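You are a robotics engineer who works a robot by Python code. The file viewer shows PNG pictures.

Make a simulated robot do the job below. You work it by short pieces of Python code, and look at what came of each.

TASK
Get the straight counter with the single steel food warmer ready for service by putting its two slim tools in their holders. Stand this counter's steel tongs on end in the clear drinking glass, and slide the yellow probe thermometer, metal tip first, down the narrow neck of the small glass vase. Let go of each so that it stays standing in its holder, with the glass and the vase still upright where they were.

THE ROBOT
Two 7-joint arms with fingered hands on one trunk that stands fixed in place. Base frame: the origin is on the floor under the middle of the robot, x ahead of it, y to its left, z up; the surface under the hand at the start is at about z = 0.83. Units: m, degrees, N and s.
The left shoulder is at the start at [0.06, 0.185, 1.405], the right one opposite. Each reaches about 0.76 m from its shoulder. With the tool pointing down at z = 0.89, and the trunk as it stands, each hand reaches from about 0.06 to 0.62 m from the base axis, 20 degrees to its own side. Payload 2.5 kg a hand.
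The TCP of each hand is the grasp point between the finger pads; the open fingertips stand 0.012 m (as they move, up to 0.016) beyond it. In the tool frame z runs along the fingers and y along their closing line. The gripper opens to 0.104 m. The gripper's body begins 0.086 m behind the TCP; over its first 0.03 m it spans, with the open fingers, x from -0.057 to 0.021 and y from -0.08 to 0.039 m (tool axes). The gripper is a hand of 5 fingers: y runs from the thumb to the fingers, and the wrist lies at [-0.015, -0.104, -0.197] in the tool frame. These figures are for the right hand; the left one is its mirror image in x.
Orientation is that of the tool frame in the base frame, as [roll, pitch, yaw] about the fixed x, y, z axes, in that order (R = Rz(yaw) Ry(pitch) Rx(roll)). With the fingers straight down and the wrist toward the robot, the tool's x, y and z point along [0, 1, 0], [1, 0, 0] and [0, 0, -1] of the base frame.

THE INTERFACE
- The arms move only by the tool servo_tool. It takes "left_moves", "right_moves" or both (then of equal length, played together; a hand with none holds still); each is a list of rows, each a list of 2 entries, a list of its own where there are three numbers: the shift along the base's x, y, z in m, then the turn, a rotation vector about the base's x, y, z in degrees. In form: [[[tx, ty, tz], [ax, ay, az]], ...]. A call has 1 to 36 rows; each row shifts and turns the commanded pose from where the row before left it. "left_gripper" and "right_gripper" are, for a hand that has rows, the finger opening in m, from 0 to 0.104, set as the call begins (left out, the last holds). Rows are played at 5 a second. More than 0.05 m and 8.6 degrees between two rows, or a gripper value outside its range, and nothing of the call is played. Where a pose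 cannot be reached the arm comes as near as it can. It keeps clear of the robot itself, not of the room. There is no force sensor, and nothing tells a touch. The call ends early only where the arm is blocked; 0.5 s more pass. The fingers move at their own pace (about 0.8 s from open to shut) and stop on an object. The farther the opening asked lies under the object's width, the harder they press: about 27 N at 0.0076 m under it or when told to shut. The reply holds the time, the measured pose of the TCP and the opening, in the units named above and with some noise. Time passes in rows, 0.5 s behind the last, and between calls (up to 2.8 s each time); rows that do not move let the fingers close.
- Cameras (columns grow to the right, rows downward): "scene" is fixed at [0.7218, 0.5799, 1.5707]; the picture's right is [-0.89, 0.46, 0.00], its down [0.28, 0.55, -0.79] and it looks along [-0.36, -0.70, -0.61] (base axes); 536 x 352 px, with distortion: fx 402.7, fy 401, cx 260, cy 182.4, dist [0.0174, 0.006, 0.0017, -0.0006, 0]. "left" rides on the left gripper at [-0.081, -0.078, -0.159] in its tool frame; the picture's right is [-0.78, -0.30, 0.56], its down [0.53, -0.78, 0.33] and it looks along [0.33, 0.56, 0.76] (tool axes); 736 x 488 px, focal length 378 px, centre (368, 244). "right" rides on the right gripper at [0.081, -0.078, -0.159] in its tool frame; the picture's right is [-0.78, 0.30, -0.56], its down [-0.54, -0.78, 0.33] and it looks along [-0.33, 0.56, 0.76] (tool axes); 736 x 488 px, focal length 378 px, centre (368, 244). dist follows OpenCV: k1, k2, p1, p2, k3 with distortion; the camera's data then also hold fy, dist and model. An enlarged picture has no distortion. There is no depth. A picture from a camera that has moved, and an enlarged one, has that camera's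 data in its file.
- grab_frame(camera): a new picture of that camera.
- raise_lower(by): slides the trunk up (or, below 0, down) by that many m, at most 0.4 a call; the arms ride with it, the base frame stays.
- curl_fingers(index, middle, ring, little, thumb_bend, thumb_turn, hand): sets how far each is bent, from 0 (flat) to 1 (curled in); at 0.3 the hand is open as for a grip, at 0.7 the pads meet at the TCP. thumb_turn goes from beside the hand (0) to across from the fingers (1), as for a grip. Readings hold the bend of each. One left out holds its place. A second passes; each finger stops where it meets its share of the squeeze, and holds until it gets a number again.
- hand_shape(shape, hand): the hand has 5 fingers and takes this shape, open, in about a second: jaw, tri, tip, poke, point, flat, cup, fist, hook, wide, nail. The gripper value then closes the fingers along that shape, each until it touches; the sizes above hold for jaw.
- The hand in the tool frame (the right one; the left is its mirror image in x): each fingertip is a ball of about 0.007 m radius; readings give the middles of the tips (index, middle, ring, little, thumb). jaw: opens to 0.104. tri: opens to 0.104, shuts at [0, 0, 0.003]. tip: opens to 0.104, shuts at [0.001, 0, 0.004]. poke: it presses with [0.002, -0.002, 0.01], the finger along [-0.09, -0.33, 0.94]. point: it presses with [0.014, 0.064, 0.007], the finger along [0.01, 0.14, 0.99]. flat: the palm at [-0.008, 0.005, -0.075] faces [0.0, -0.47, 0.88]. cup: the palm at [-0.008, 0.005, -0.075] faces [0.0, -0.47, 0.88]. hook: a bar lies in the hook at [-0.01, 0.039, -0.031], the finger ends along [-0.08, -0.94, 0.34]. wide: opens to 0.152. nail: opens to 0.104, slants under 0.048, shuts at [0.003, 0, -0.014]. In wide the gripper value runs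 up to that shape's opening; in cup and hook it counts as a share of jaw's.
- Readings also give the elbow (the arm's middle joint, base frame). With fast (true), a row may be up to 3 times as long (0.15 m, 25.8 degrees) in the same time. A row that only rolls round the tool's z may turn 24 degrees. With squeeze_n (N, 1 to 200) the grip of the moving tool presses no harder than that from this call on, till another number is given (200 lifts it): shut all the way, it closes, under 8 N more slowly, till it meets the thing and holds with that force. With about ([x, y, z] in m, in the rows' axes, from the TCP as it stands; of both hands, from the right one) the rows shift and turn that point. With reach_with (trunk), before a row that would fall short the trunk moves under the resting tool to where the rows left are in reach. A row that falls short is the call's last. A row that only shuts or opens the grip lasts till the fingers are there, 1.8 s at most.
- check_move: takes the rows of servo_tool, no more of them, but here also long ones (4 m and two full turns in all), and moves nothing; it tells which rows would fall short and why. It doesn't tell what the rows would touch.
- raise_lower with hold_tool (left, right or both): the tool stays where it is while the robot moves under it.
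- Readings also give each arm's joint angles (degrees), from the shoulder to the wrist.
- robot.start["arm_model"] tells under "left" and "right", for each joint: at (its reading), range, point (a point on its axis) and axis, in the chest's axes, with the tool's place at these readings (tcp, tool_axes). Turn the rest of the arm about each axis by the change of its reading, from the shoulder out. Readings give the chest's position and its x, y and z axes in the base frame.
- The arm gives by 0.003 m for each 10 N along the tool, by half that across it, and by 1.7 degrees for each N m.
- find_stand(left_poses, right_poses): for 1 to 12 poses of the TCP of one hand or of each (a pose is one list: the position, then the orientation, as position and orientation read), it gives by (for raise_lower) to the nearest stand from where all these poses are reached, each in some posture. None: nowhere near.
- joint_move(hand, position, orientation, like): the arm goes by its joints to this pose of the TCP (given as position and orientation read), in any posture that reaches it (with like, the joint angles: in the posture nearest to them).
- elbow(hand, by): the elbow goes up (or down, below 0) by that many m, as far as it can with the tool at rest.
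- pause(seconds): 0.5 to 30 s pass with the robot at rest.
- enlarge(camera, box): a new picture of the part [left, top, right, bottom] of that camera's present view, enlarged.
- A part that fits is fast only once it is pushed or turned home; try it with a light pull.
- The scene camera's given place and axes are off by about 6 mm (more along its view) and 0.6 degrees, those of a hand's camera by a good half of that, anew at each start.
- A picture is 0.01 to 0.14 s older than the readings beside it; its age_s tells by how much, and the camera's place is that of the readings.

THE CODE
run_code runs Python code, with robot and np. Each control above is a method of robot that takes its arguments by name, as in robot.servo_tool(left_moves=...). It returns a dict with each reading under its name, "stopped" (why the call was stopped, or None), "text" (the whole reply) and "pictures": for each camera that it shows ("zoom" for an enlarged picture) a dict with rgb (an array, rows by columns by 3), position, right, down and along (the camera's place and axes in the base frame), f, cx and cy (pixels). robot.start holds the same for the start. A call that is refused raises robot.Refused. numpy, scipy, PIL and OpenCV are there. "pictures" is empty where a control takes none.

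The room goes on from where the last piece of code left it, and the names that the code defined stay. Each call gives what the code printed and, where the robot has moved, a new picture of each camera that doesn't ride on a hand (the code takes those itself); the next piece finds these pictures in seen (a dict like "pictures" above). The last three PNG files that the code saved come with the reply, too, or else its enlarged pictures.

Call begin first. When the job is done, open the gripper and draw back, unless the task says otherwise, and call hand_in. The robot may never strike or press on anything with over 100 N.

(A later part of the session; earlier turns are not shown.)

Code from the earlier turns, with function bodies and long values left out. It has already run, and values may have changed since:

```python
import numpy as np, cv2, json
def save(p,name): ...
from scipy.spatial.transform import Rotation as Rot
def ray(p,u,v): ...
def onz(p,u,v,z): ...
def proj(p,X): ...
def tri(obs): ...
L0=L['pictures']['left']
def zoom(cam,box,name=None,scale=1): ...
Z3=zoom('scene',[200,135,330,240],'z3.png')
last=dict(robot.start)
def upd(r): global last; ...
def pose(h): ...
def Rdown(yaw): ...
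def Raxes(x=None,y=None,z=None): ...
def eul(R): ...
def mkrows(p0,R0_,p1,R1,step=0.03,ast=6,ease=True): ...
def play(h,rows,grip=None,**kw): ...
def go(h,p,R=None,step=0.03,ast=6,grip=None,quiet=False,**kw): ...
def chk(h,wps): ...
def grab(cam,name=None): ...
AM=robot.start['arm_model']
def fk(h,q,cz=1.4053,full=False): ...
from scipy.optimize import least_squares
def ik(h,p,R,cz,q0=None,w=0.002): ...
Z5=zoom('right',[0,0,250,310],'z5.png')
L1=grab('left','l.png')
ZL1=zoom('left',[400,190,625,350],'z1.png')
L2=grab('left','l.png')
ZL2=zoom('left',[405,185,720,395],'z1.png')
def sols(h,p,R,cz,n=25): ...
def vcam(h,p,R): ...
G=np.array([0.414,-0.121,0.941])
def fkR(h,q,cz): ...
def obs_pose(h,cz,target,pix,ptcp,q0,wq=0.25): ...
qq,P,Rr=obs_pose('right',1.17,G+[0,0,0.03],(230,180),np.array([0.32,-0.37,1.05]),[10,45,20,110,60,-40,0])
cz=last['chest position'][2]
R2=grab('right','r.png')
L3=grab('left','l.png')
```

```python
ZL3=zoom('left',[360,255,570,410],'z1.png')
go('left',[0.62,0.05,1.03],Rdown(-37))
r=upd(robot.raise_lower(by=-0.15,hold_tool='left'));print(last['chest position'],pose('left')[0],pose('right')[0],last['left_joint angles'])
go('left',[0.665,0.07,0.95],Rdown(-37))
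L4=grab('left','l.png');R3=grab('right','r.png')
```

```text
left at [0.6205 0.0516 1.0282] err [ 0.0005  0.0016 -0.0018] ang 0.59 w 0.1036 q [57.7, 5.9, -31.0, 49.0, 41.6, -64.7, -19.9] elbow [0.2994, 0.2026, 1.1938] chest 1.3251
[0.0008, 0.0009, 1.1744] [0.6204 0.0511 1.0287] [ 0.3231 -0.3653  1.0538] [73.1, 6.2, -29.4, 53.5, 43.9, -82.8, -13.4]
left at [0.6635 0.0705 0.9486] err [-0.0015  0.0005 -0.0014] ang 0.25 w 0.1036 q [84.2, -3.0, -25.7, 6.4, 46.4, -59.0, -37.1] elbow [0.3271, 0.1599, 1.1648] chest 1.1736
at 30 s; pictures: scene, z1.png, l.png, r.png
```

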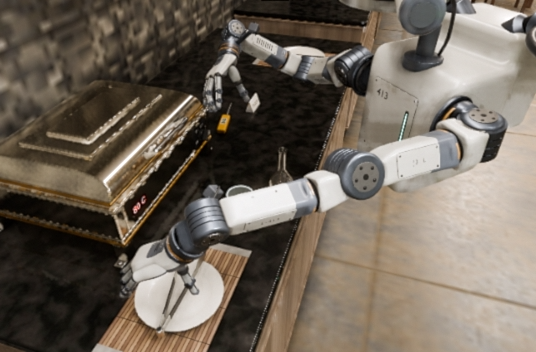

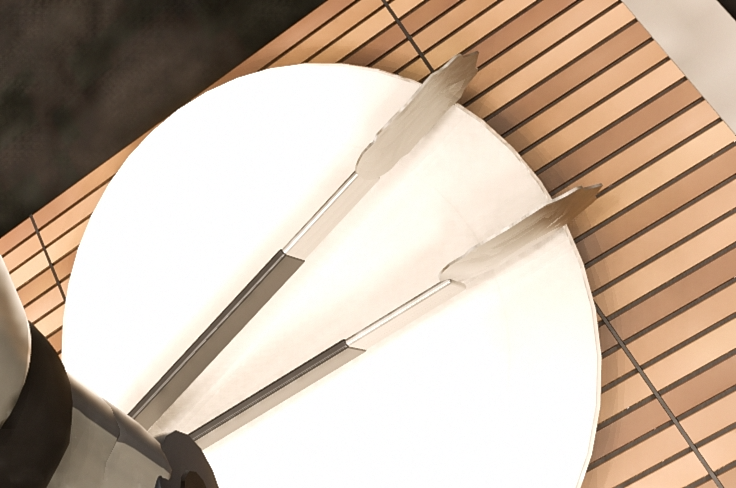

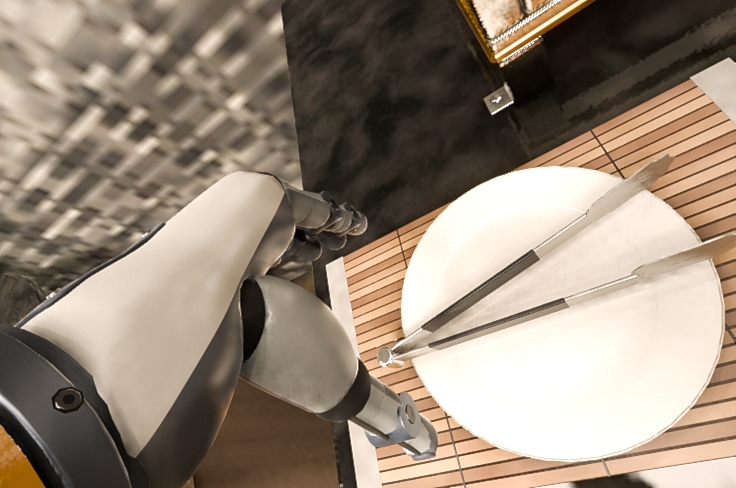

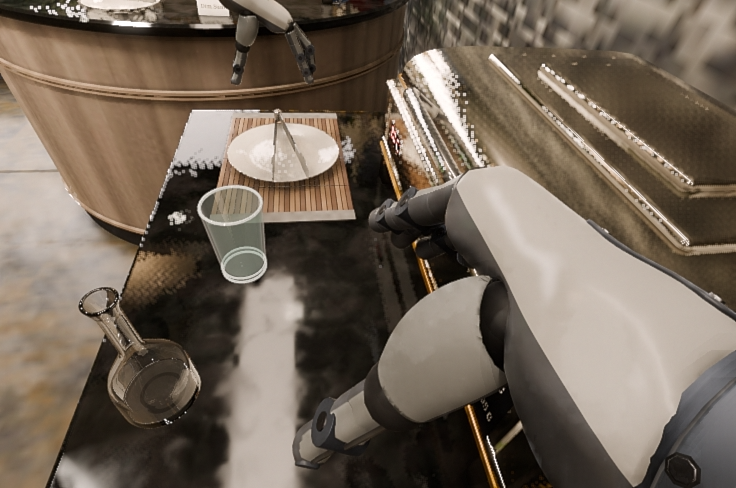

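```python
ZR3=zoom('right',[215,95,350,190],'z1.png')
ZR3g=zoom('right',[160,175,320,290],'z2.png')
ZL4=zoom('left',[365,140,735,390],'z3.png')
T={'hinge':[(ZL1,77,407),(ZL2,44,392),(L0,629,162),(L4,384,355)],
'gA1':[(ZL1,340,222),(ZL2,323,205),(ZL3,282,251),(L4,532.5,250.5)],
'gB1':[(ZL1,387,305),(ZL2,379,296),(ZL3,345,340),(L4,563.5,298.5)],
'bA':[(ZL1,429,165),(ZL2,420,146),(ZL3,356,174),(L4,585,213)],'bB':[(ZL1,498,268),(ZL2,507,260),(ZL3,451,281),(L4,637,276)],
'tA':[(ZL1,571,76),(ZL2,578,51),(ZL3,478,52),(L4,675,156)],'tB':[(ZL1,667,208),(ZL2,706,195),(ZL3,602,185)],
'gA1low':[(ZL1,355,238),(ZL2,334,221),(ZL3,304,261),(L4,539.5,260)],'gB1low':[(ZL1,399,320),(ZL2,386,309),(ZL3,365,350),(L4,569,308)],
'foot':[(L1,489,164),(L2,514,144),(L3,408,228),(L4,498,100)],'matc':[(L1,617,155),(L2,699,125),(L3,526,200),(L4,730,57)]}
TP={}
for k,v in T.items(): TP[k],e=tri(v);print(k,TP[k],e)
```

```text
hinge [0.6971 0.1031 0.864 ] [0.0011, 0.0005, 0.0004, 0.0012]
gA1 [ 0.6315 -0.0037  0.8687] [0.0013, 0.0012, 0.0008, 0.0014]
gB1 [0.604  0.0178 0.8686] [0.0009, 0.0008, 0.0005, 0.0011]
bA [ 0.6108 -0.0331  0.8732] [0.0007, 0.001, 0.001, 0.0009]
bB [ 0.5763 -0.0078  0.8686] [0.0011, 0.0008, 0.001, 0.0009]
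tA [ 0.5824 -0.0792  0.8681] [0.0008, 0.0011, 0.0011, 0.0008]
tB [ 0.5405 -0.0458  0.8644] [0.0006, 0.0008, 0.0009]
gA1low [ 0.6301 -0.0028  0.8531] [0.0011, 0.0012, 0.0006, 0.0015]
gB1low [0.6029 0.0194 0.8534] [0.0008, 0.0013, 0.0005, 0.0014]
foot [ 0.7221 -0.1286  0.8365] [0.0012, 0.0013, 0.001, 0.0018]
matc [ 0.5821 -0.1714  0.8338] [0.0024, 0.001, 0.0016, 0.0016]
at 30 s; pictures: z1.png, z2.png, z3.png
```

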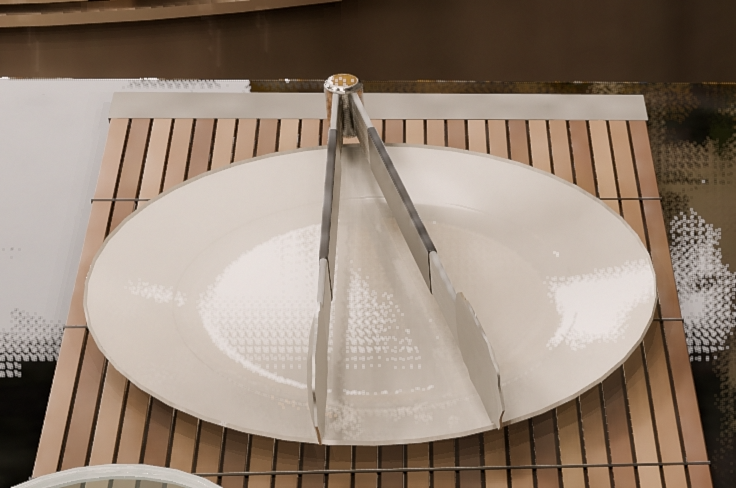

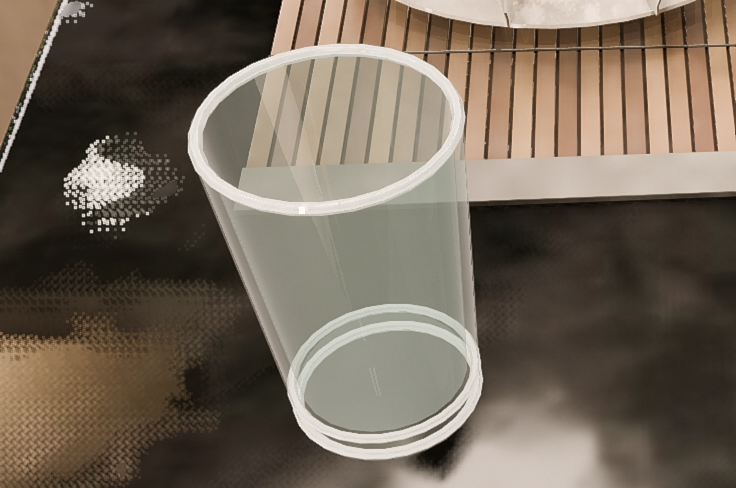

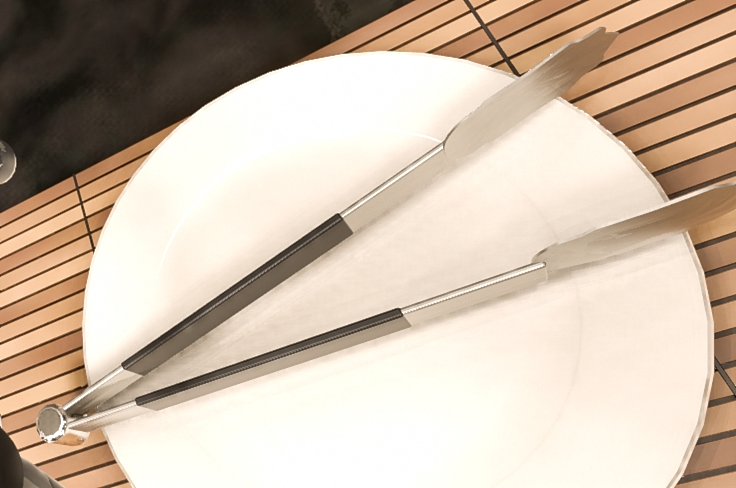

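```python
def fitcirc(obs,x0,fixz=None):
    def f(x):
        zz=x[2] if fixz is None else fixz
        return np.array([np.linalg.norm(onz(p,u,v,zz)[:2]-x[:2])-x[3] for p,pts in obs for u,v in pts])
    s=least_squares(f,x0)
    if fixz is not None: s.x[2]=fixz
    return s.x,round(float(np.sqrt(np.mean(s.fun**2))),4)
print('plate',fitcirc([(ZL4,[(83,330),(380,51),(712,340),(190,117),(600,122),(128,480),(680,465)]),(ZL3,[(320,63),(63,330),(600,360),(200,92),(520,160),(585,480)]),(ZL1,[(104,320),(365,69),(627,320),(200,118),(570,155),(560,485),(165,480)])],[0.63,0.02,0.85,0.1]))
print('plate ring',fitcirc([(ZL4,[(400,132),(175,235),(250,165),(580,350),(545,440),(565,230)]),(ZL2,[(330,118),(420,137),(540,300),(500,415),(420,470),(230,142)])],[0.63,0.02,0.84,0.06]))
print('plate R',fitcirc([(ZR3,[(85,295),(657,295),(370,444),(370,143),(150,395),(600,385)])],[0.63,0.02,0.85,0.1],fixz=0.852))
gr=[(ZR3g,[(188,140),(465,115),(350,43),(305,216),(240,70),(420,185),(215,190),(440,70)]),(Z5,[(254,58),(215,92),(150,72),(98,15),(230,12)]),(R2,[(223.5,292),(276,288),(252,271),(247,310)])]
print('glass rim R',fitcirc(gr,[0.414,-0.12,0.94,0.037]))
print('glass rim R+S',fitcirc(gr+[(Z3,[(138,200),(232,197),(187,168),(183,228)])],[0.414,-0.12,0.94,0.037]))
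print('glass rim R+L',fitcirc(gr+[(L3,[(681,215),(700,180),(735,166),(700,247),(730,260)])],[0.414,-0.12,0.94,0.037]))
print('glass base',fitcirc([(ZR3g,[(375,460),(290,405),(482,380),(320,445),(450,435)]),(Z5,[(180,196),(135,180),(215,182),(118,152)]),(L3,[(681,258),(700,287),(730,296)])],[0.414,-0.12,0.83,0.03]))
print('glass floor',fitcirc([(ZR3g,[(375,444),(288,385),(481,362),(395,304)]),(Z5,[(180,188),(165,112),(116,142),(224,152)])],[0.414,-0.12,0.83,0.03]))
```

```text
plate (array([0.6289, 0.0213, 0.8483, 0.095 ]), 0.0014)
plate ring (array([0.6285, 0.0188, 0.8372, 0.0673]), 0.0017)
plate R (array([0.6284, 0.025 , 0.852 , 0.0964]), 0.0007)
glass rim R (array([ 0.4115, -0.1232,  0.9392,  0.0342]), 0.0017)
glass rim R+S (array([ 0.4121, -0.1236,  0.9392,  0.0343]), 0.0019)
glass rim R+L (array([ 0.4133, -0.1211,  0.9369,  0.0345]), 0.0016)
glass base (array([ 0.4131, -0.1193,  0.8326,  0.0281]), 0.0012)
glass floor (array([ 0.4151, -0.1178,  0.8383,  0.0289]), 0.0014)
at 30 s; pictures: none, as the robot has not moved
```

```python
H=TP['hinge'][:2];Mb=(TP['bA'][:2]+TP['bB'][:2])/2
u=np.r_[(H-Mb)/np.linalg.norm(H-Mb),0];up=np.array([0,0,1.])
th=np.radians(8)
Rg=Raxes(x=u*np.cos(th)+up*np.sin(th),z=u*np.sin(th)-up*np.cos(th))
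Pg=np.r_[H,0.86]-u*0.155
print(u,Pg,eul(Rg))
chk('left',[(Pg+[0,0,0.07],Rg),(Pg,Rg)])
go('left',Pg+[0,0,0.08],Rg,grip=0.072,step=0.02)
go('left',Pg+[0,0,0.035],Rg,step=0.015)
L5=grab('left','l.png');ZR=zoom('right',[205,40,365,190],'z1.png')
print(last['left_fingertips'])
```

```text
[0.6422 0.7666 0.    ] [ 0.5975 -0.0157  0.86  ] [180.0, -7.999999999999998, 50.045719065676444]
every row is in reach
left fingertips at the last pose, as now bent (base frame): [[0.64, -0.058, 0.857], [0.652, -0.046, 0.858], [0.663, -0.034, 0.864], [0.668, -0.022, 0.885], [0.554, 0.021, 0.858]]
left at [ 0.5986 -0.018   0.9401] err [ 0.0011 -0.0023  0.0001] ang 0.28 w 0.0731 q [60.6, 1.1, -39.1, 62.8, 32.2, -74.2, -6.1] elbow [0.3003, 0.1776, 1.0552] chest 1.1741
left at [ 0.5975 -0.0153  0.8957] err [-0.      0.0004  0.0007] ang 0.28 w 0.0731 q [56.3, 1.5, -40.0, 60.5, 31.3, -68.2, -8.1] elbow [0.2934, 0.1799, 1.0364] chest 1.1741
[[-0.0066, 0.043, 0.0039], [0.0109, 0.0426, 0.0044], [0.0273, 0.0435, 0.0001], [0.0429, 0.0449, -0.0123], [-0.0001, -0.0443, 0.003]]
at 33 s; pictures: scene, l.png, z1.png
```

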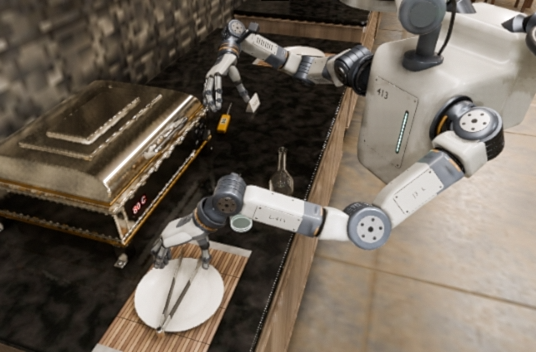

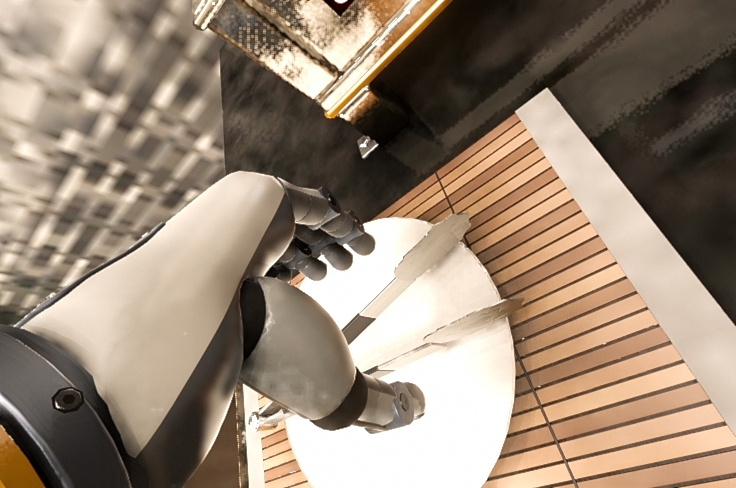

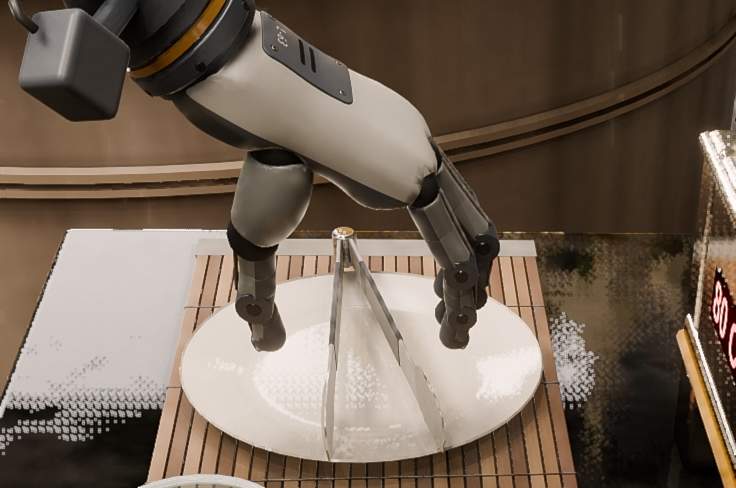

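```python
go('left',Pg+[0,0,0.001],Rg,step=0.008)
L6=grab('left','l.png');ZR=zoom('right',[215,80,355,190],'z1.png')
```

```text
left at [ 0.5968 -0.0152  0.8602] err [-0.0007  0.0005 -0.0008] ang 0.28 w 0.0731 q [53.9, 0.7, -40.7, 56.4, 30.4, -62.7, -9.4] elbow [0.2875, 0.1719, 1.0247] chest 1.1741
at 35 s; pictures: scene, l.png, z1.png
```

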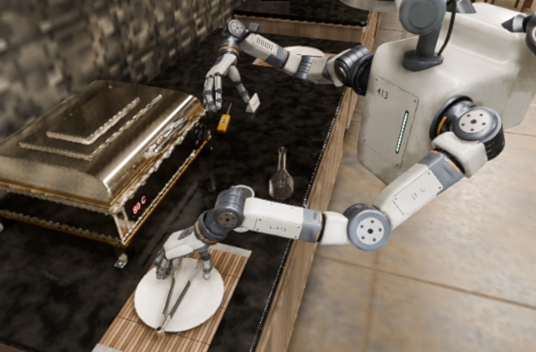

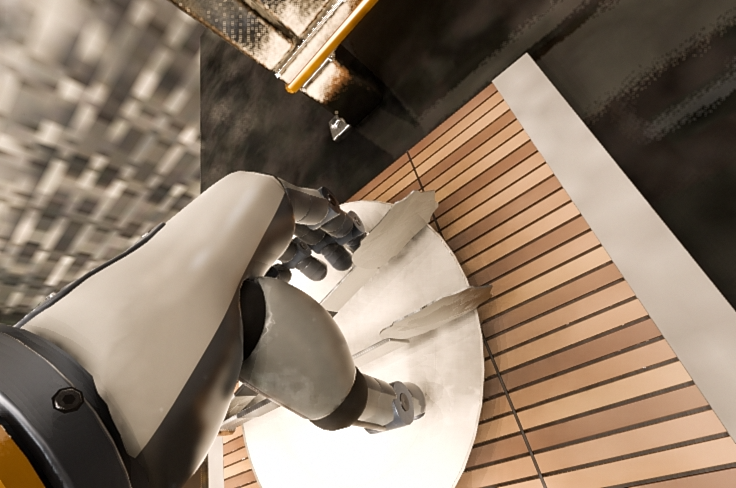

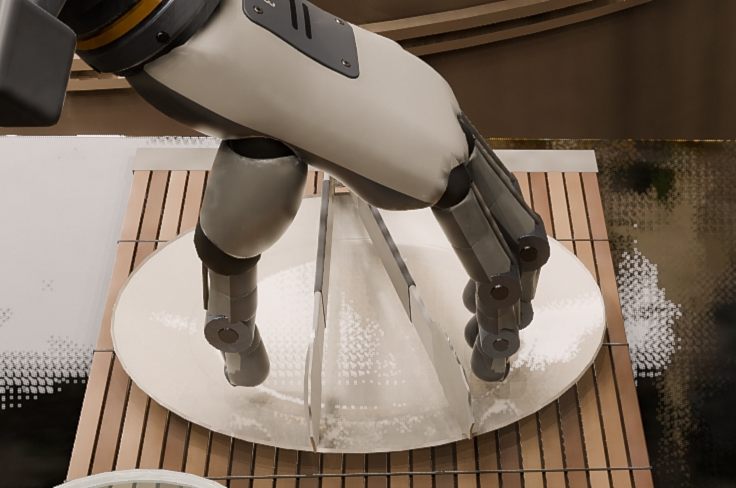

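```python
Z3r=[[0,0,0],[0,0,0]]
r=play('left',[Z3r]*2,grip=0.05,squeeze_n=15);print(last['left_gripper_width'])
r=play('left',[Z3r]*6,grip=0.0,squeeze_n=15);print(r['text'])
L7=grab('left','l.png');ZR=zoom('right',[215,80,355,190],'z1.png')
```

```text
0.0497
time_s: 38.3
left_position: [0.5969, -0.0153, 0.8605]
left_orientation: [179.9, -8.0, 49.9]
left_gripper_width: 0.0236
left_shape: jaw
left_bend: [0.63, 0.64, 0.64, 0.64, 0.62, 1.0]
left_fingertips: [[-0.0059, 0.0172, 0.0033], [0.0115, 0.0152, 0.0026], [0.0266, 0.0147, -0.0003], [0.0429, 0.0166, -0.0122], [-0.0009, -0.015, 0.0023]]
left_joint angles: [53.9, 0.7, -40.6, 56.5, 30.4, -62.7, -9.4]
left_elbow: [0.2875, 0.1719, 1.0247]
right_position: [0.3215, -0.3659, 1.0529]
right_orientation: [167.3, -33.8, 117.0]
right_gripper_width: 0.104
right_shape: jaw
right_bend: [0.3, 0.3, 0.3, 0.3, 0.3, 0.97]
right_fingertips: [[0.0059, 0.0576, 0.0024], [-0.0104, 0.0589, 0.0037], [-0.0277, 0.0594, -0.0003], [-0.0425, 0.0574, -0.019], [0.0002, -0.0586, 0.0018]]
right_joint angles: [-20.0, 61.7, 53.5, 95.2, 116.0, -92.9, -14.5]
right_elbow: [0.0321, -0.4291, 1.0649]
left joints allow a turn about the tool's z of: [30.0, -60.0]
trunk travel left (down, up): [-0.569, 0.371]
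chest position: [-0.0001, 0.0, 1.1741]
chest axes: [[1.0, 0.0, 0.0], [0.0, 1.0, 0.0], [0.0, 0.0, 1.0]]
at 39 s; pictures: scene, l.png, z1.png
```

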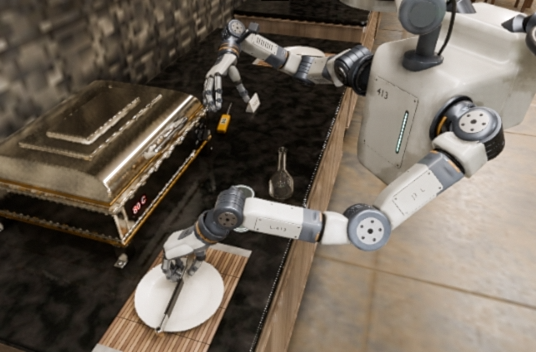

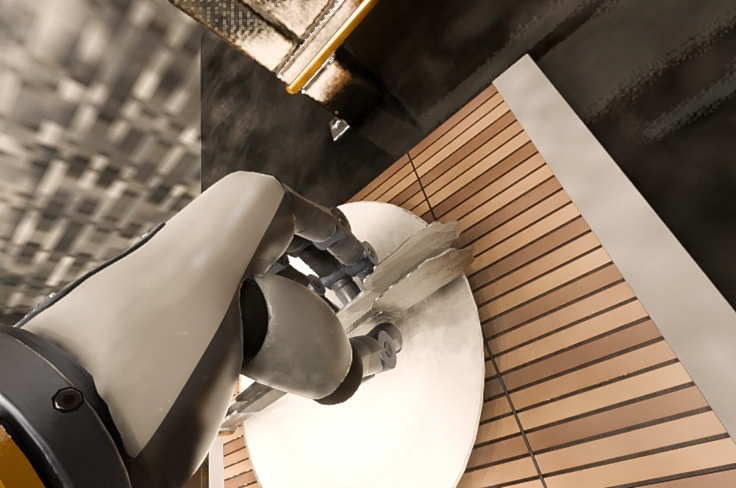

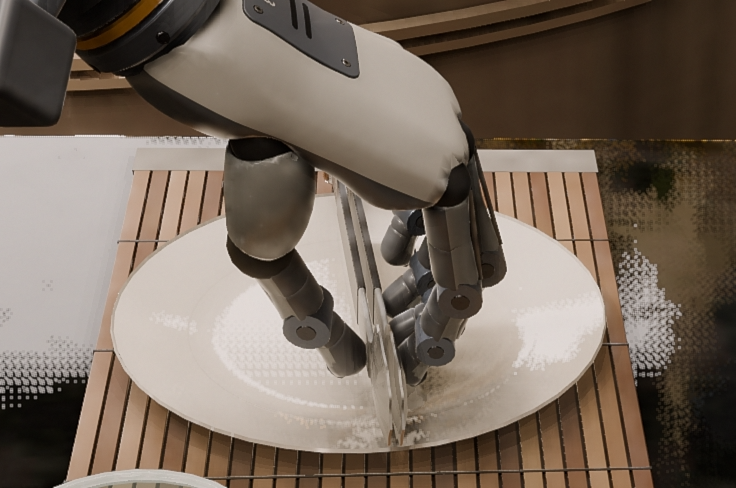

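```python
go('left',Pg+[0,0,0.035],Rg,step=0.007)
L8=grab('left','l.png');ZR=zoom('right',[215,60,355,190],'z1.png');print(last['left_fingertips'])
```

```text
left at [ 0.5988 -0.015   0.896 ] err [0.0013 0.0007 0.001 ] ang 0.62 w 0.0057 q [56.9, 0.7, -39.7, 59.1, 31.0, -68.4, -7.9] elbow [0.2962, 0.1766, 1.0429] chest 1.1741
[[-0.0061, 0.0098, 0.0029], [0.0104, 0.0079, 0.0033], [0.027, 0.0075, 0.0], [0.0424, 0.0075, -0.012], [-0.001, -0.0095, 0.0019]]
at 41 s; pictures: scene, l.png, z1.png
```

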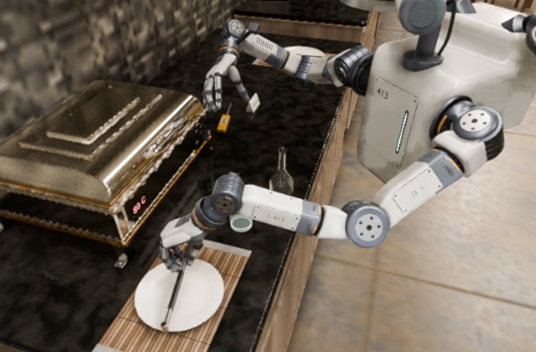

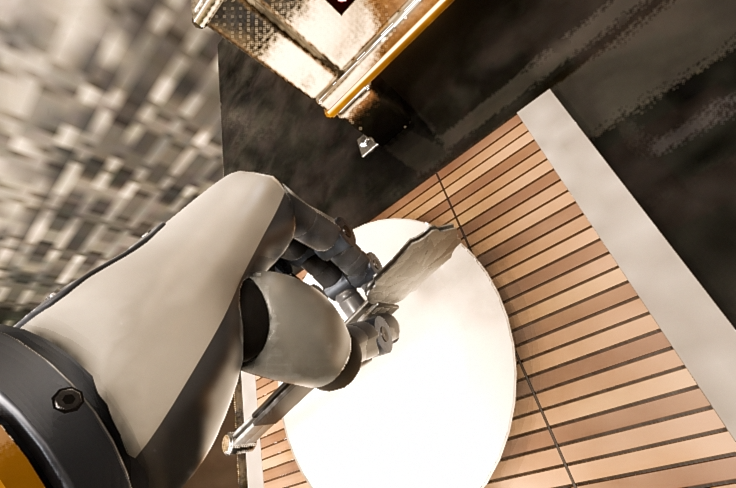

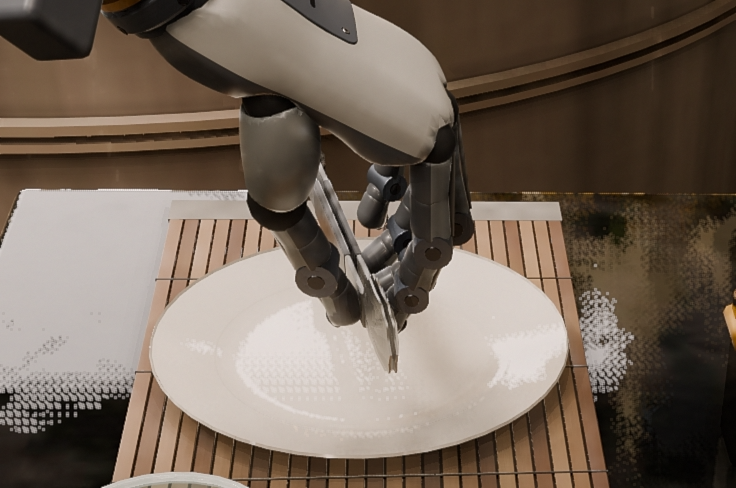

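```python
ZLa=zoom('left',[200,200,500,470],'z1.png')
r=upd(robot.pause(seconds=1.5));print(last['left_gripper_width'],last['left_fingertips'])
ZLb=zoom('left',[200,200,500,470],'z2.png')
ZS=zoom('scene',[130,215,250,345],'z3.png')
```

```text
0.0055 [[-0.0061, 0.0098, 0.0029], [0.0104, 0.0079, 0.0033], [0.027, 0.0075, 0.0], [0.0424, 0.0075, -0.012], [-0.001, -0.0095, 0.0019]]
at 42 s; pictures: scene, z1.png, z2.png, z3.png
```

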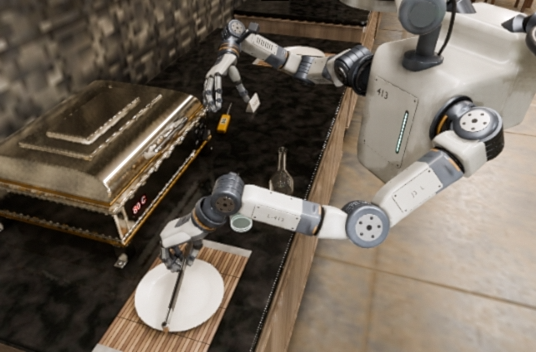

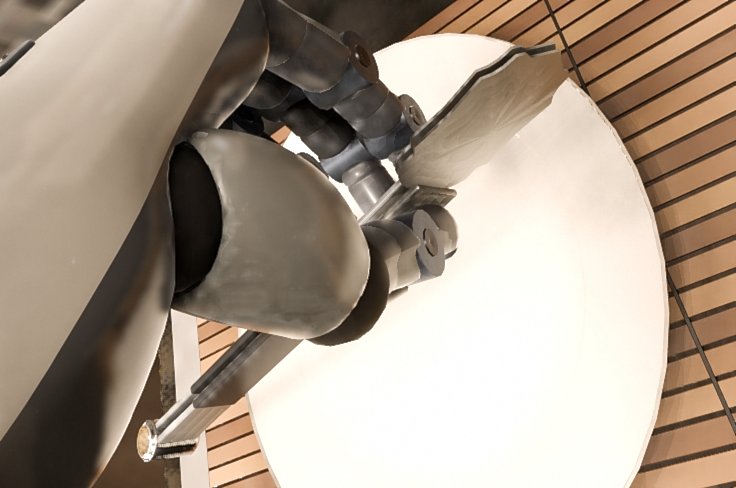

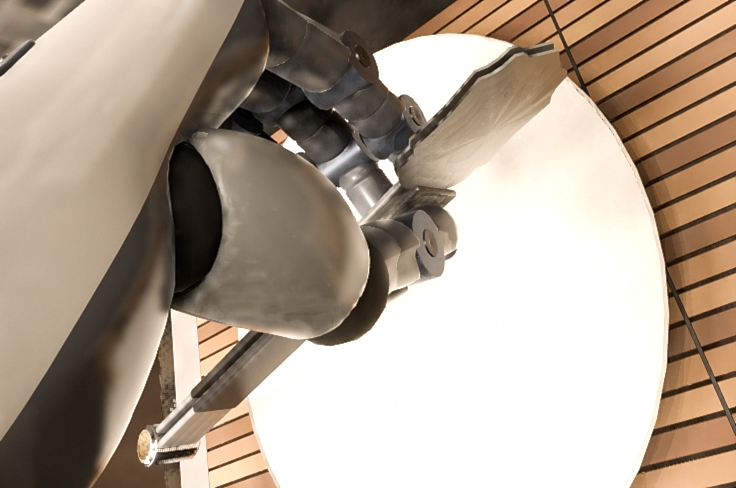

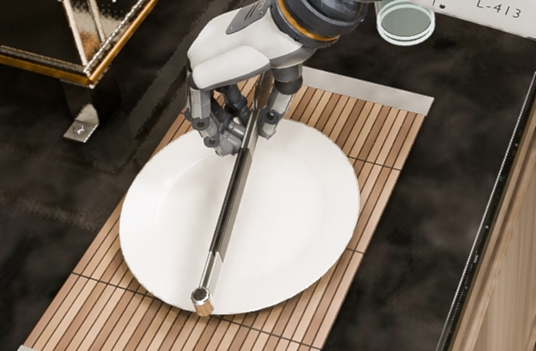

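```python
def Rhand(h,head,pitch=0):
    z=np.array([np.cos(np.radians(head)),np.sin(np.radians(head)),0]);s=1 if h=='right' else -1
    t=np.radians(pitch) # fingers down by pitch
    return Raxes(x=s*(up*np.cos(t)+z*np.sin(t)),z=z*np.cos(t)-up*np.sin(t))
G=np.array([0.413,-0.121,0.939])
for head in (-60,-75,-90,-105):
  for cz in (1.174,1.3):
    for zt in (1.14,1.0):
        q,e,a=ik('left',np.r_[G[:2],zt],Rhand('left',head,8),cz,[20,20,-30,100,0,-20,60]);print(head,cz,zt,np.round(q),round(e,4),fk('left',q,cz,True)[2][3])
Rp=Rhand('left',-90,8)
chk('left',[([0.58,-0.01,1.05],Rg),([0.53,-0.03,1.13],Rp),([0.413,-0.121,1.14],Rp),([0.413,-0.121,1.0],Rp)])
```

```text
-60 1.174 1.14 [  7. -22. -45. 133. -28. -68.  88.] 0.0 [0.1042 0.0708 0.9326]
-60 1.174 1.0 [-20. -20. -34. 121. -18. -28.  74.] 0.0 [-0.0106  0.081   0.9343]
-60 1.3 1.14 [-19. -20. -36. 123. -20. -32.  76.] 0.0 [-0.0052  0.0804  1.059 ]
-60 1.3 1.0 [-20. -16. -25.  97.   0.  -2.  62.] 0.0 [-0.012   0.1017  1.0527]
-75 1.174 1.14 [ 18. -11. -34. 133.   3. -70.  85.] 0.0 [0.1554 0.1237 0.9282]
-75 1.174 1.0 [ -3.   0. -34. 121.   6. -36.  79.] 0.0 [0.0638 0.174  0.9036]
-75 1.3 1.14 [ -1.  -1. -34. 123.   5. -39.  80.] 0.0 [0.0696 0.1705 1.0299]
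-75 1.3 1.0 [ -5.   5. -36.  98.  13.  -7.  73.] 0.0 [0.0511 0.1965 1.0297]
-90 1.174 1.14 [ 30.   7. -31. 127.  32. -61.  88.] 0.0 [0.2097 0.2071 0.9496]
-90 1.174 1.0 [ 15.  18. -40. 116.  33. -30.  78.] 0.0 [0.1403 0.2556 0.9253]
-90 1.3 1.14 [ 15.  17. -39. 118.  33. -33.  79.] 0.0 [0.1435 0.2511 1.0512]
-90 1.3 1.0 [  2.   8. -33.  93.  80. -21.  12.] 0.0 [0.0879 0.214  1.0323]
-105 1.174 1.14 [ 38.  15. -32. 116.  62. -53.  73.] 0.0 [0.2371 0.2439 0.978 ]
-105 1.174 1.0 [ 20.  15. -33. 105.  73. -40.  41.] 0.0 [0.1645 0.245  0.9316]
-105 1.3 1.14 [ 22.  16. -34. 107.  72. -40.  46.] 0.0 [0.1725 0.2502 1.0626]
-105 1.3 1.0 [  7.  -2. -16.  82.  82. -52.  -1.] 0.0 [0.1134 0.168  1.0352]
every row is in reach
left fingertips at the last pose, as now bent (base frame): [[0.422, -0.125, 1.005], [0.42, -0.122, 0.988], [0.419, -0.117, 0.973], [0.419, -0.103, 0.96], [0.404, -0.123, 1.0]]
at 42 s; pictures: scene
```

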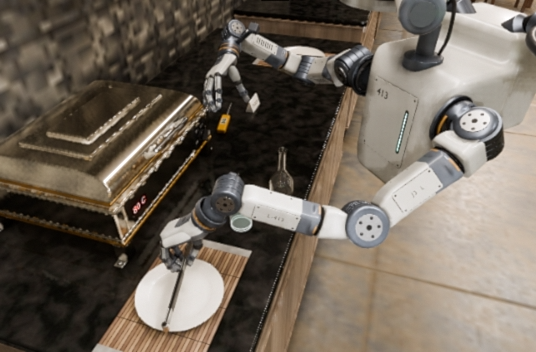

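```python
go('left',Pg+[0,0,0.10],Rg,step=0.02,grip=0.0,squeeze_n=24)
go('left',[0.55,0.0,1.09],Rp,step=0.02,ast=6)
L9=grab('left','l.png');R4=grab('right','r.png');print(last['left_fingertips'])
```

```text
left at [ 0.5974 -0.0146  0.9616] err [-0.0001  0.0011  0.0016] ang 0.36 w 0.0042 q [62.2, 1.0, -37.7, 63.9, 32.6, -77.2, -6.2] elbow [0.304, 0.1793, 1.0616] chest 1.1741
left at [0.5516 0.0003 1.0889] err [ 0.0016  0.0003 -0.0011] ang 0.52 w 0.0043 q [34.7, 13.0, -10.3, 93.4, 70.3, -55.5, 45.6] elbow [0.2273, 0.2436, 0.9688] chest 1.1735
[[-0.0058, 0.0077, 0.0034], [0.01, 0.0065, 0.0016], [0.0272, 0.0048, -0.0005], [0.0425, 0.0048, -0.0114], [-0.0013, -0.009, 0.0019]]
at 48 s; pictures: scene, l.png, r.png
```

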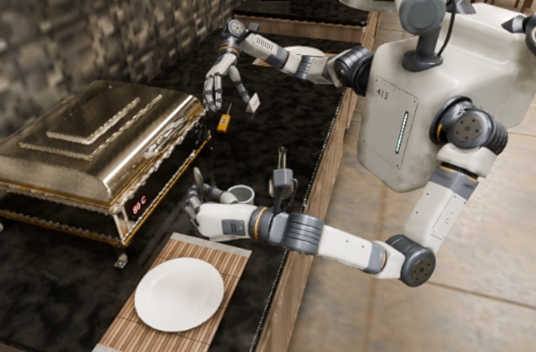

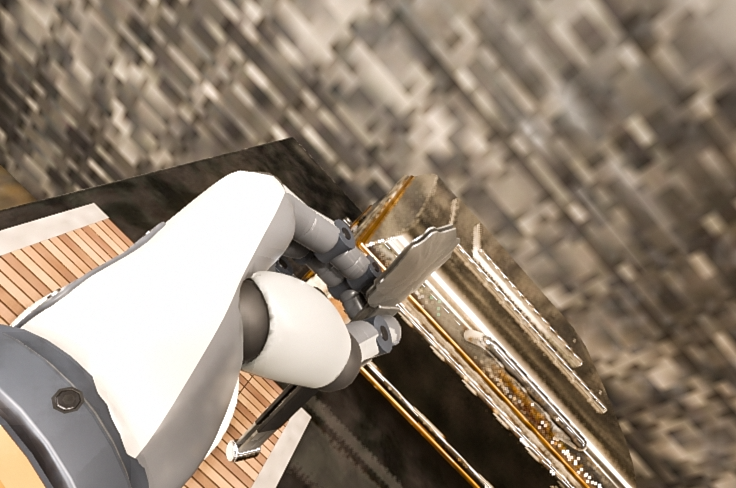

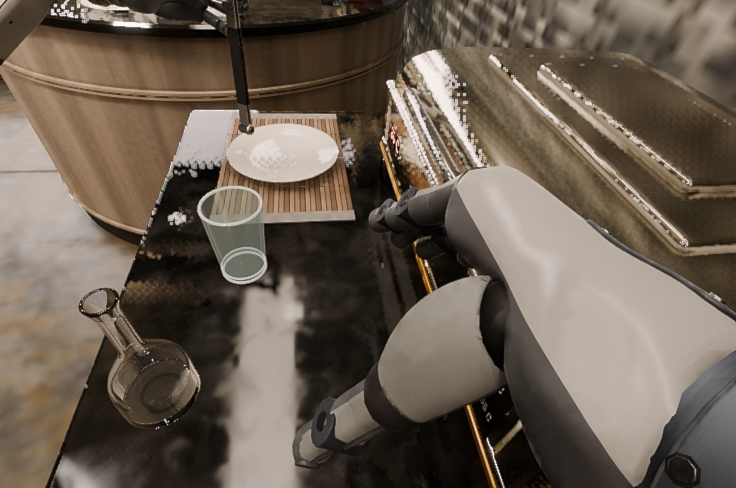

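```python
Hh,e=tri([(L9,246,451),(R4,246,128)]);P,R=pose('left')
print(Hh,e,'rel',Hh-P,'tool',R.inv().apply(Hh-P))
off=Hh-P
go('left',[0.52,-0.02,1.145],Rp,step=0.02)
go('left',np.r_[G[:2]-off[:2],0.985-off[2]],Rp,step=0.02)
L10=grab('left','l.png');R5=grab('right','r.png');ZS=zoom('scene',[190,130,310,240],'z3.png')
```

```text
[ 0.5308 -0.0121  0.944 ] [0.0005, 0.0005] rel [-0.0208 -0.0124 -0.1449] tool [ 0.1415 -0.022   0.0329]
left at [ 0.5185 -0.0211  1.1458] err [-0.0015 -0.0011  0.0008] ang 0.33 w 0.0043 q [37.7, 12.6, -12.1, 105.6, 61.2, -60.9, 63.1] elbow [0.2376, 0.2387, 0.9764] chest 1.1735
left at [ 0.4335 -0.1091  1.1274] err [-0.0003 -0.0005 -0.0025] ang 0.2 w 0.0045 q [31.5, 12.8, -32.0, 123.0, 37.2, -54.2, 87.6] elbow [0.2117, 0.235, 0.9559] chest 1.176
at 53 s; pictures: scene, l.png, r.png, z3.png
```

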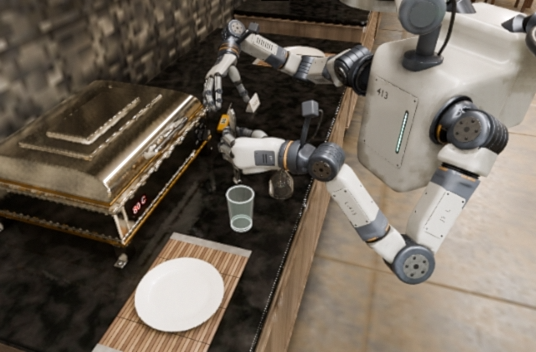

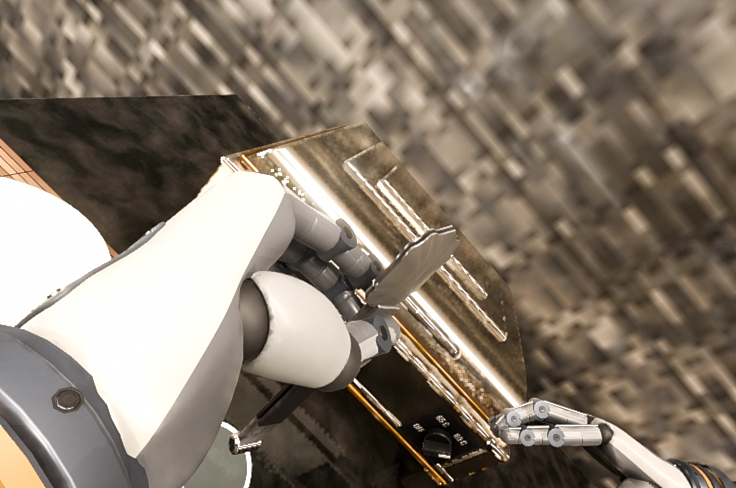

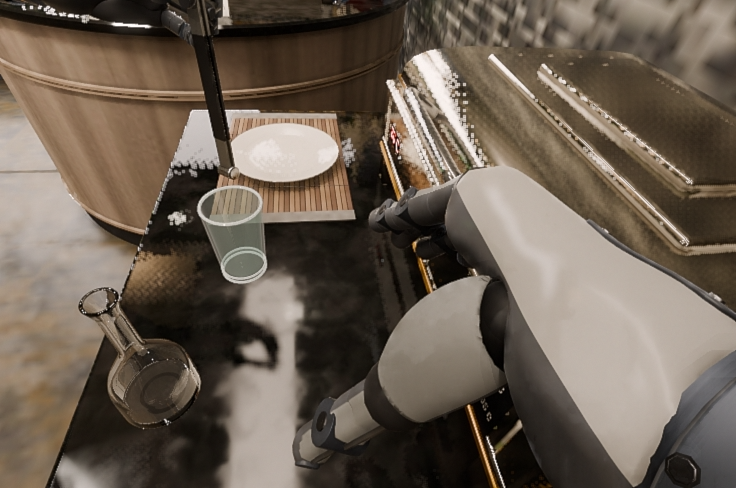

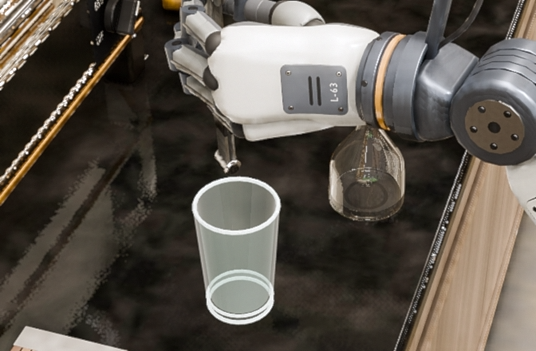

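```python
ZR=zoom('right',[160,130,320,290],'z1.png')
ZLc=zoom('left',[170,380,330,487],'z2.png')
P,R=pose('left')
for nm,o in [('R+S',[(R5,227,171),(ZS,229,164)]),('R+L',[(R5,227,171),(L10,247,445)]),('L+S',[(ZS,229,164),(L10,247,445)])]:
    X,e=tri(o);print(nm,X,e,X-P,np.linalg.norm(X-P))
print('rim R+S',tri([(R5,230,204),(ZS,236,205)]),'floor',tri([(R5,243.5,263),(ZS,240,291)]))
```

```text
R+S [ 0.4181 -0.1245  0.9801] [0.0019, 0.0019] [-0.0154 -0.0154 -0.1473] 0.14889974871364092
R+L [ 0.4163 -0.1254  0.9814] [0.0009, 0.0009] [-0.0172 -0.0163 -0.146 ] 0.14790486893436963
L+S [ 0.4183 -0.1285  0.9776] [0.0001, 0.0001] [-0.0152 -0.0194 -0.1498] 0.15186322620429138
rim R+S (array([ 0.4135, -0.1239,  0.9388]), [0.0022, 0.0022]) floor (array([ 0.4118, -0.1262,  0.8449]), [0.0024, 0.0024])
at 53 s; pictures: z1.png, z2.png
```

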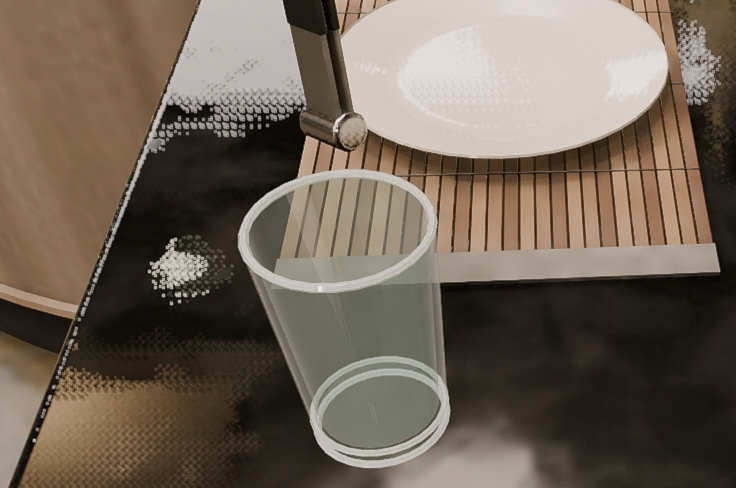

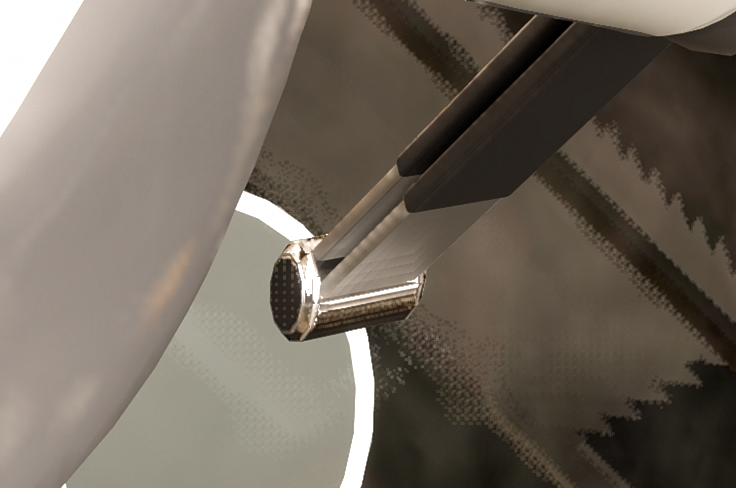

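```python
a1,e1=tri([(ZLc,290,292),(ZR,311,122)]);a2,e2=tri([(ZLc,413,287),(ZR,350,131)])
print(a1,e1,a2,e2,(a2-a1),np.linalg.norm(a2-a1))
P,R=pose('left')
Hc=(a1+a2)/2;print(Hc,Hc-P)
hin_t=R.inv().apply(np.array([-0.0165,-0.0163,-0.1465]))
ax_t=R.inv().apply((a2-a1)/np.linalg.norm(a2-a1))
print(hin_t,ax_t)
def align(a,b):
    a=a/np.linalg.norm(a);b=b/np.linalg.norm(b);c=np.cross(a,b)
    return Rot.from_rotvec(c/np.linalg.norm(c)*np.arccos(a@b))
hd=np.r_[(a2-a1)[:2],0];hd/=np.linalg.norm(hd);print('hd',hd)
lean=np.radians(12)
want=-(up*np.cos(lean)+hd*np.sin(lean))
Rf=align(R.apply(hin_t),want)*R
Gc=np.array([0.413,-0.123,0])
Hf=Gc-hd*0.008+[0,0,0.838+0.008]
Pf=Hf-Rf.apply(hin_t)
print(Pf,eul(Rf),Rf.as_matrix().T)
chk('left',[(Pf+[0,0,0.13],Rf),(Pf,Rf)])
```

```text
[ 0.4174 -0.116   0.9788] [0.0023, 0.0023] [ 0.4169 -0.1351  0.9827] [0.0002, 0.0002] [-0.0005 -0.0191  0.0039] 0.01951899919602536
[ 0.4172 -0.1255  0.9807] [-0.0163 -0.0164 -0.1467]
[ 0.1429 -0.0165  0.036 ] [-0.3308 -0.0235  0.9434]
hd [-0.0239 -0.9997  0.    ]
[ 0.4125 -0.1458  0.9911] [165.9556934590777, 63.081991307500765, 75.07382364592145] [[ 0.1166  0.4374 -0.8917]
 [ 0.9931 -0.0408  0.1099]
 [ 0.0117 -0.8983 -0.4392]]
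every row is in reach
left fingertips at the last pose, as now bent (base frame): [[0.42, -0.151, 0.997], [0.421, -0.142, 0.981], [0.421, -0.134, 0.969], [0.422, -0.116, 0.96], [0.403, -0.147, 0.991]]
at 53 s; pictures: scene
```

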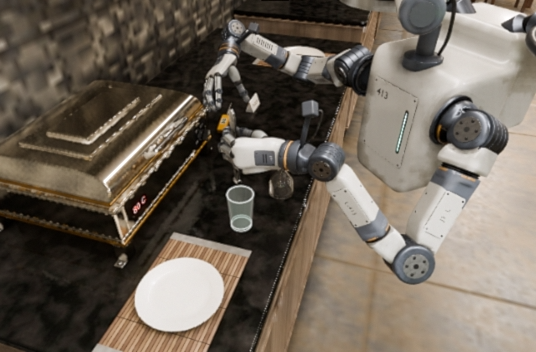

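```python
go('left',Gc+[0,0,0.975]-Rf.apply(hin_t),Rf,step=0.015,ast=4)
go('left',Gc-hd*0.002+[0,0,0.925]-Rf.apply(hin_t),Rf,step=0.012)
go('left',Gc-hd*0.005+[0,0,0.875]-Rf.apply(hin_t),Rf,step=0.012)
ZR=zoom('right',[130,110,340,300],'z1.png');ZS=zoom('scene',[190,130,310,240],'z3.png');L11=grab('left','l.png')
```

```text
left at [ 0.4132 -0.153   1.1209] err [0.0009 0.0008 0.0008] ang 0.13 w 0.0027 q [48.4, 11.5, -47.0, 122.7, 28.4, -67.8, 93.3] elbow [0.2667, 0.2252, 1.0057] chest 1.1758
left at [ 0.4101 -0.1519  1.0686] err [-0.0022 -0.0001 -0.0015] ang 0.35 w 0.0034 q [40.1, 14.3, -50.0, 122.1, 23.4, -60.2, 91.3] elbow [0.2429, 0.2363, 0.9802] chest 1.1758
left at [ 0.4134 -0.1494  1.02  ] err [ 0.001  -0.0006 -0.0001] ang 0.25 w 0.0034 q [33.7, 17.6, -52.7, 119.0, 19.5, -50.0, 89.8] elbow [0.2148, 0.2518, 0.9654] chest 1.176
at 58 s; pictures: scene, z1.png, z3.png, l.png
```

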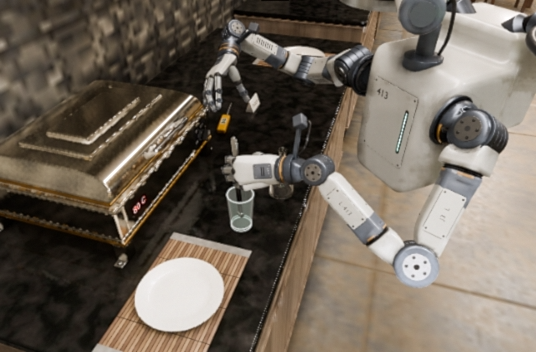

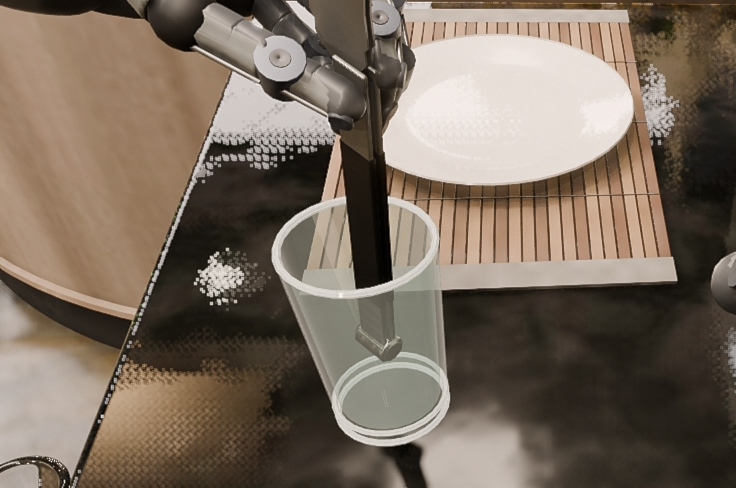

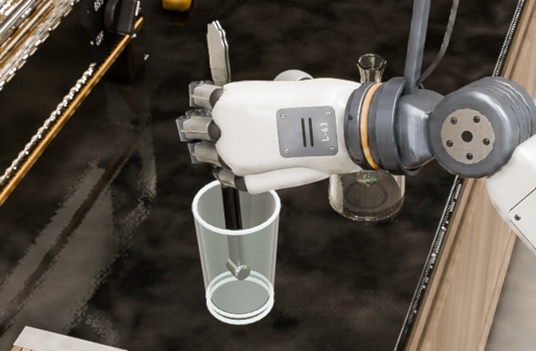

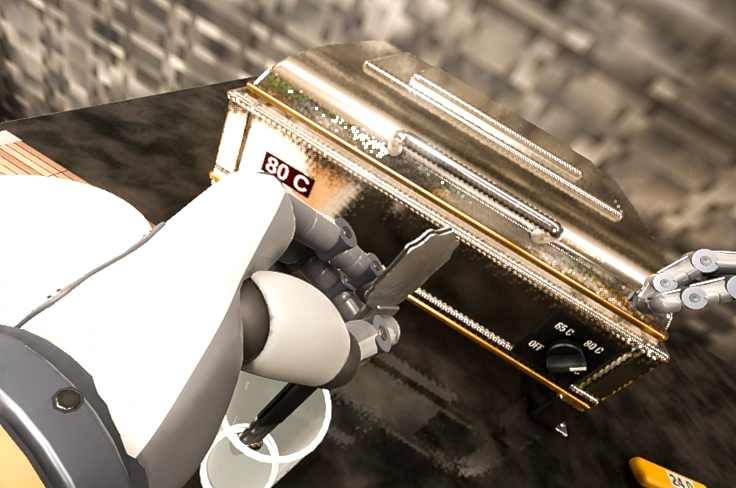

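```python
h_,e=tri([(ZR,379,343),(ZS,238,270)]);f_,e2=tri([(ZR,391,393),(ZS,240,291)]);b_,e3=tri([(ZR,392,405),(ZS,240,301)]);r_,e4=tri([(ZR,356,245),(ZS,236,205)])
print(h_,e,f_,e2,b_,e3,r_,e4,h_-f_)
P,R=pose('left');print(P+R.apply(hin_t))
```

```text
[ 0.4153 -0.1209  0.874 ] [0.0022, 0.0022] [ 0.412  -0.1264  0.8449] [0.0021, 0.0021] [ 0.4124 -0.1251  0.8348] [0.0026, 0.0026] [ 0.413  -0.1248  0.9379] [0.0023, 0.0023] [0.0033 0.0055 0.0291]
[ 0.4146 -0.119   0.8748]
at 58 s; pictures: none, as the robot has not moved
```

```python
P,R=pose('left')
go('left',P+[-0.002,0.0015,-0.020],Rf,step=0.005)
ZRa=zoom('right',[180,170,310,295],'z1.png');ZSa=zoom('scene',[205,170,280,240],'z3.png');L12=grab('left','l.png')
```

```text
left at [ 0.4102 -0.1473  1.0021] err [-0.0012  0.0006  0.0021] ang 0.25 w 0.004 q [30.7, 18.4, -53.3, 118.1, 17.6, -46.7, 89.1] elbow [0.2023, 0.2541, 0.9556] chest 1.176
at 60 s; pictures: scene, z1.png, z3.png, l.png
```

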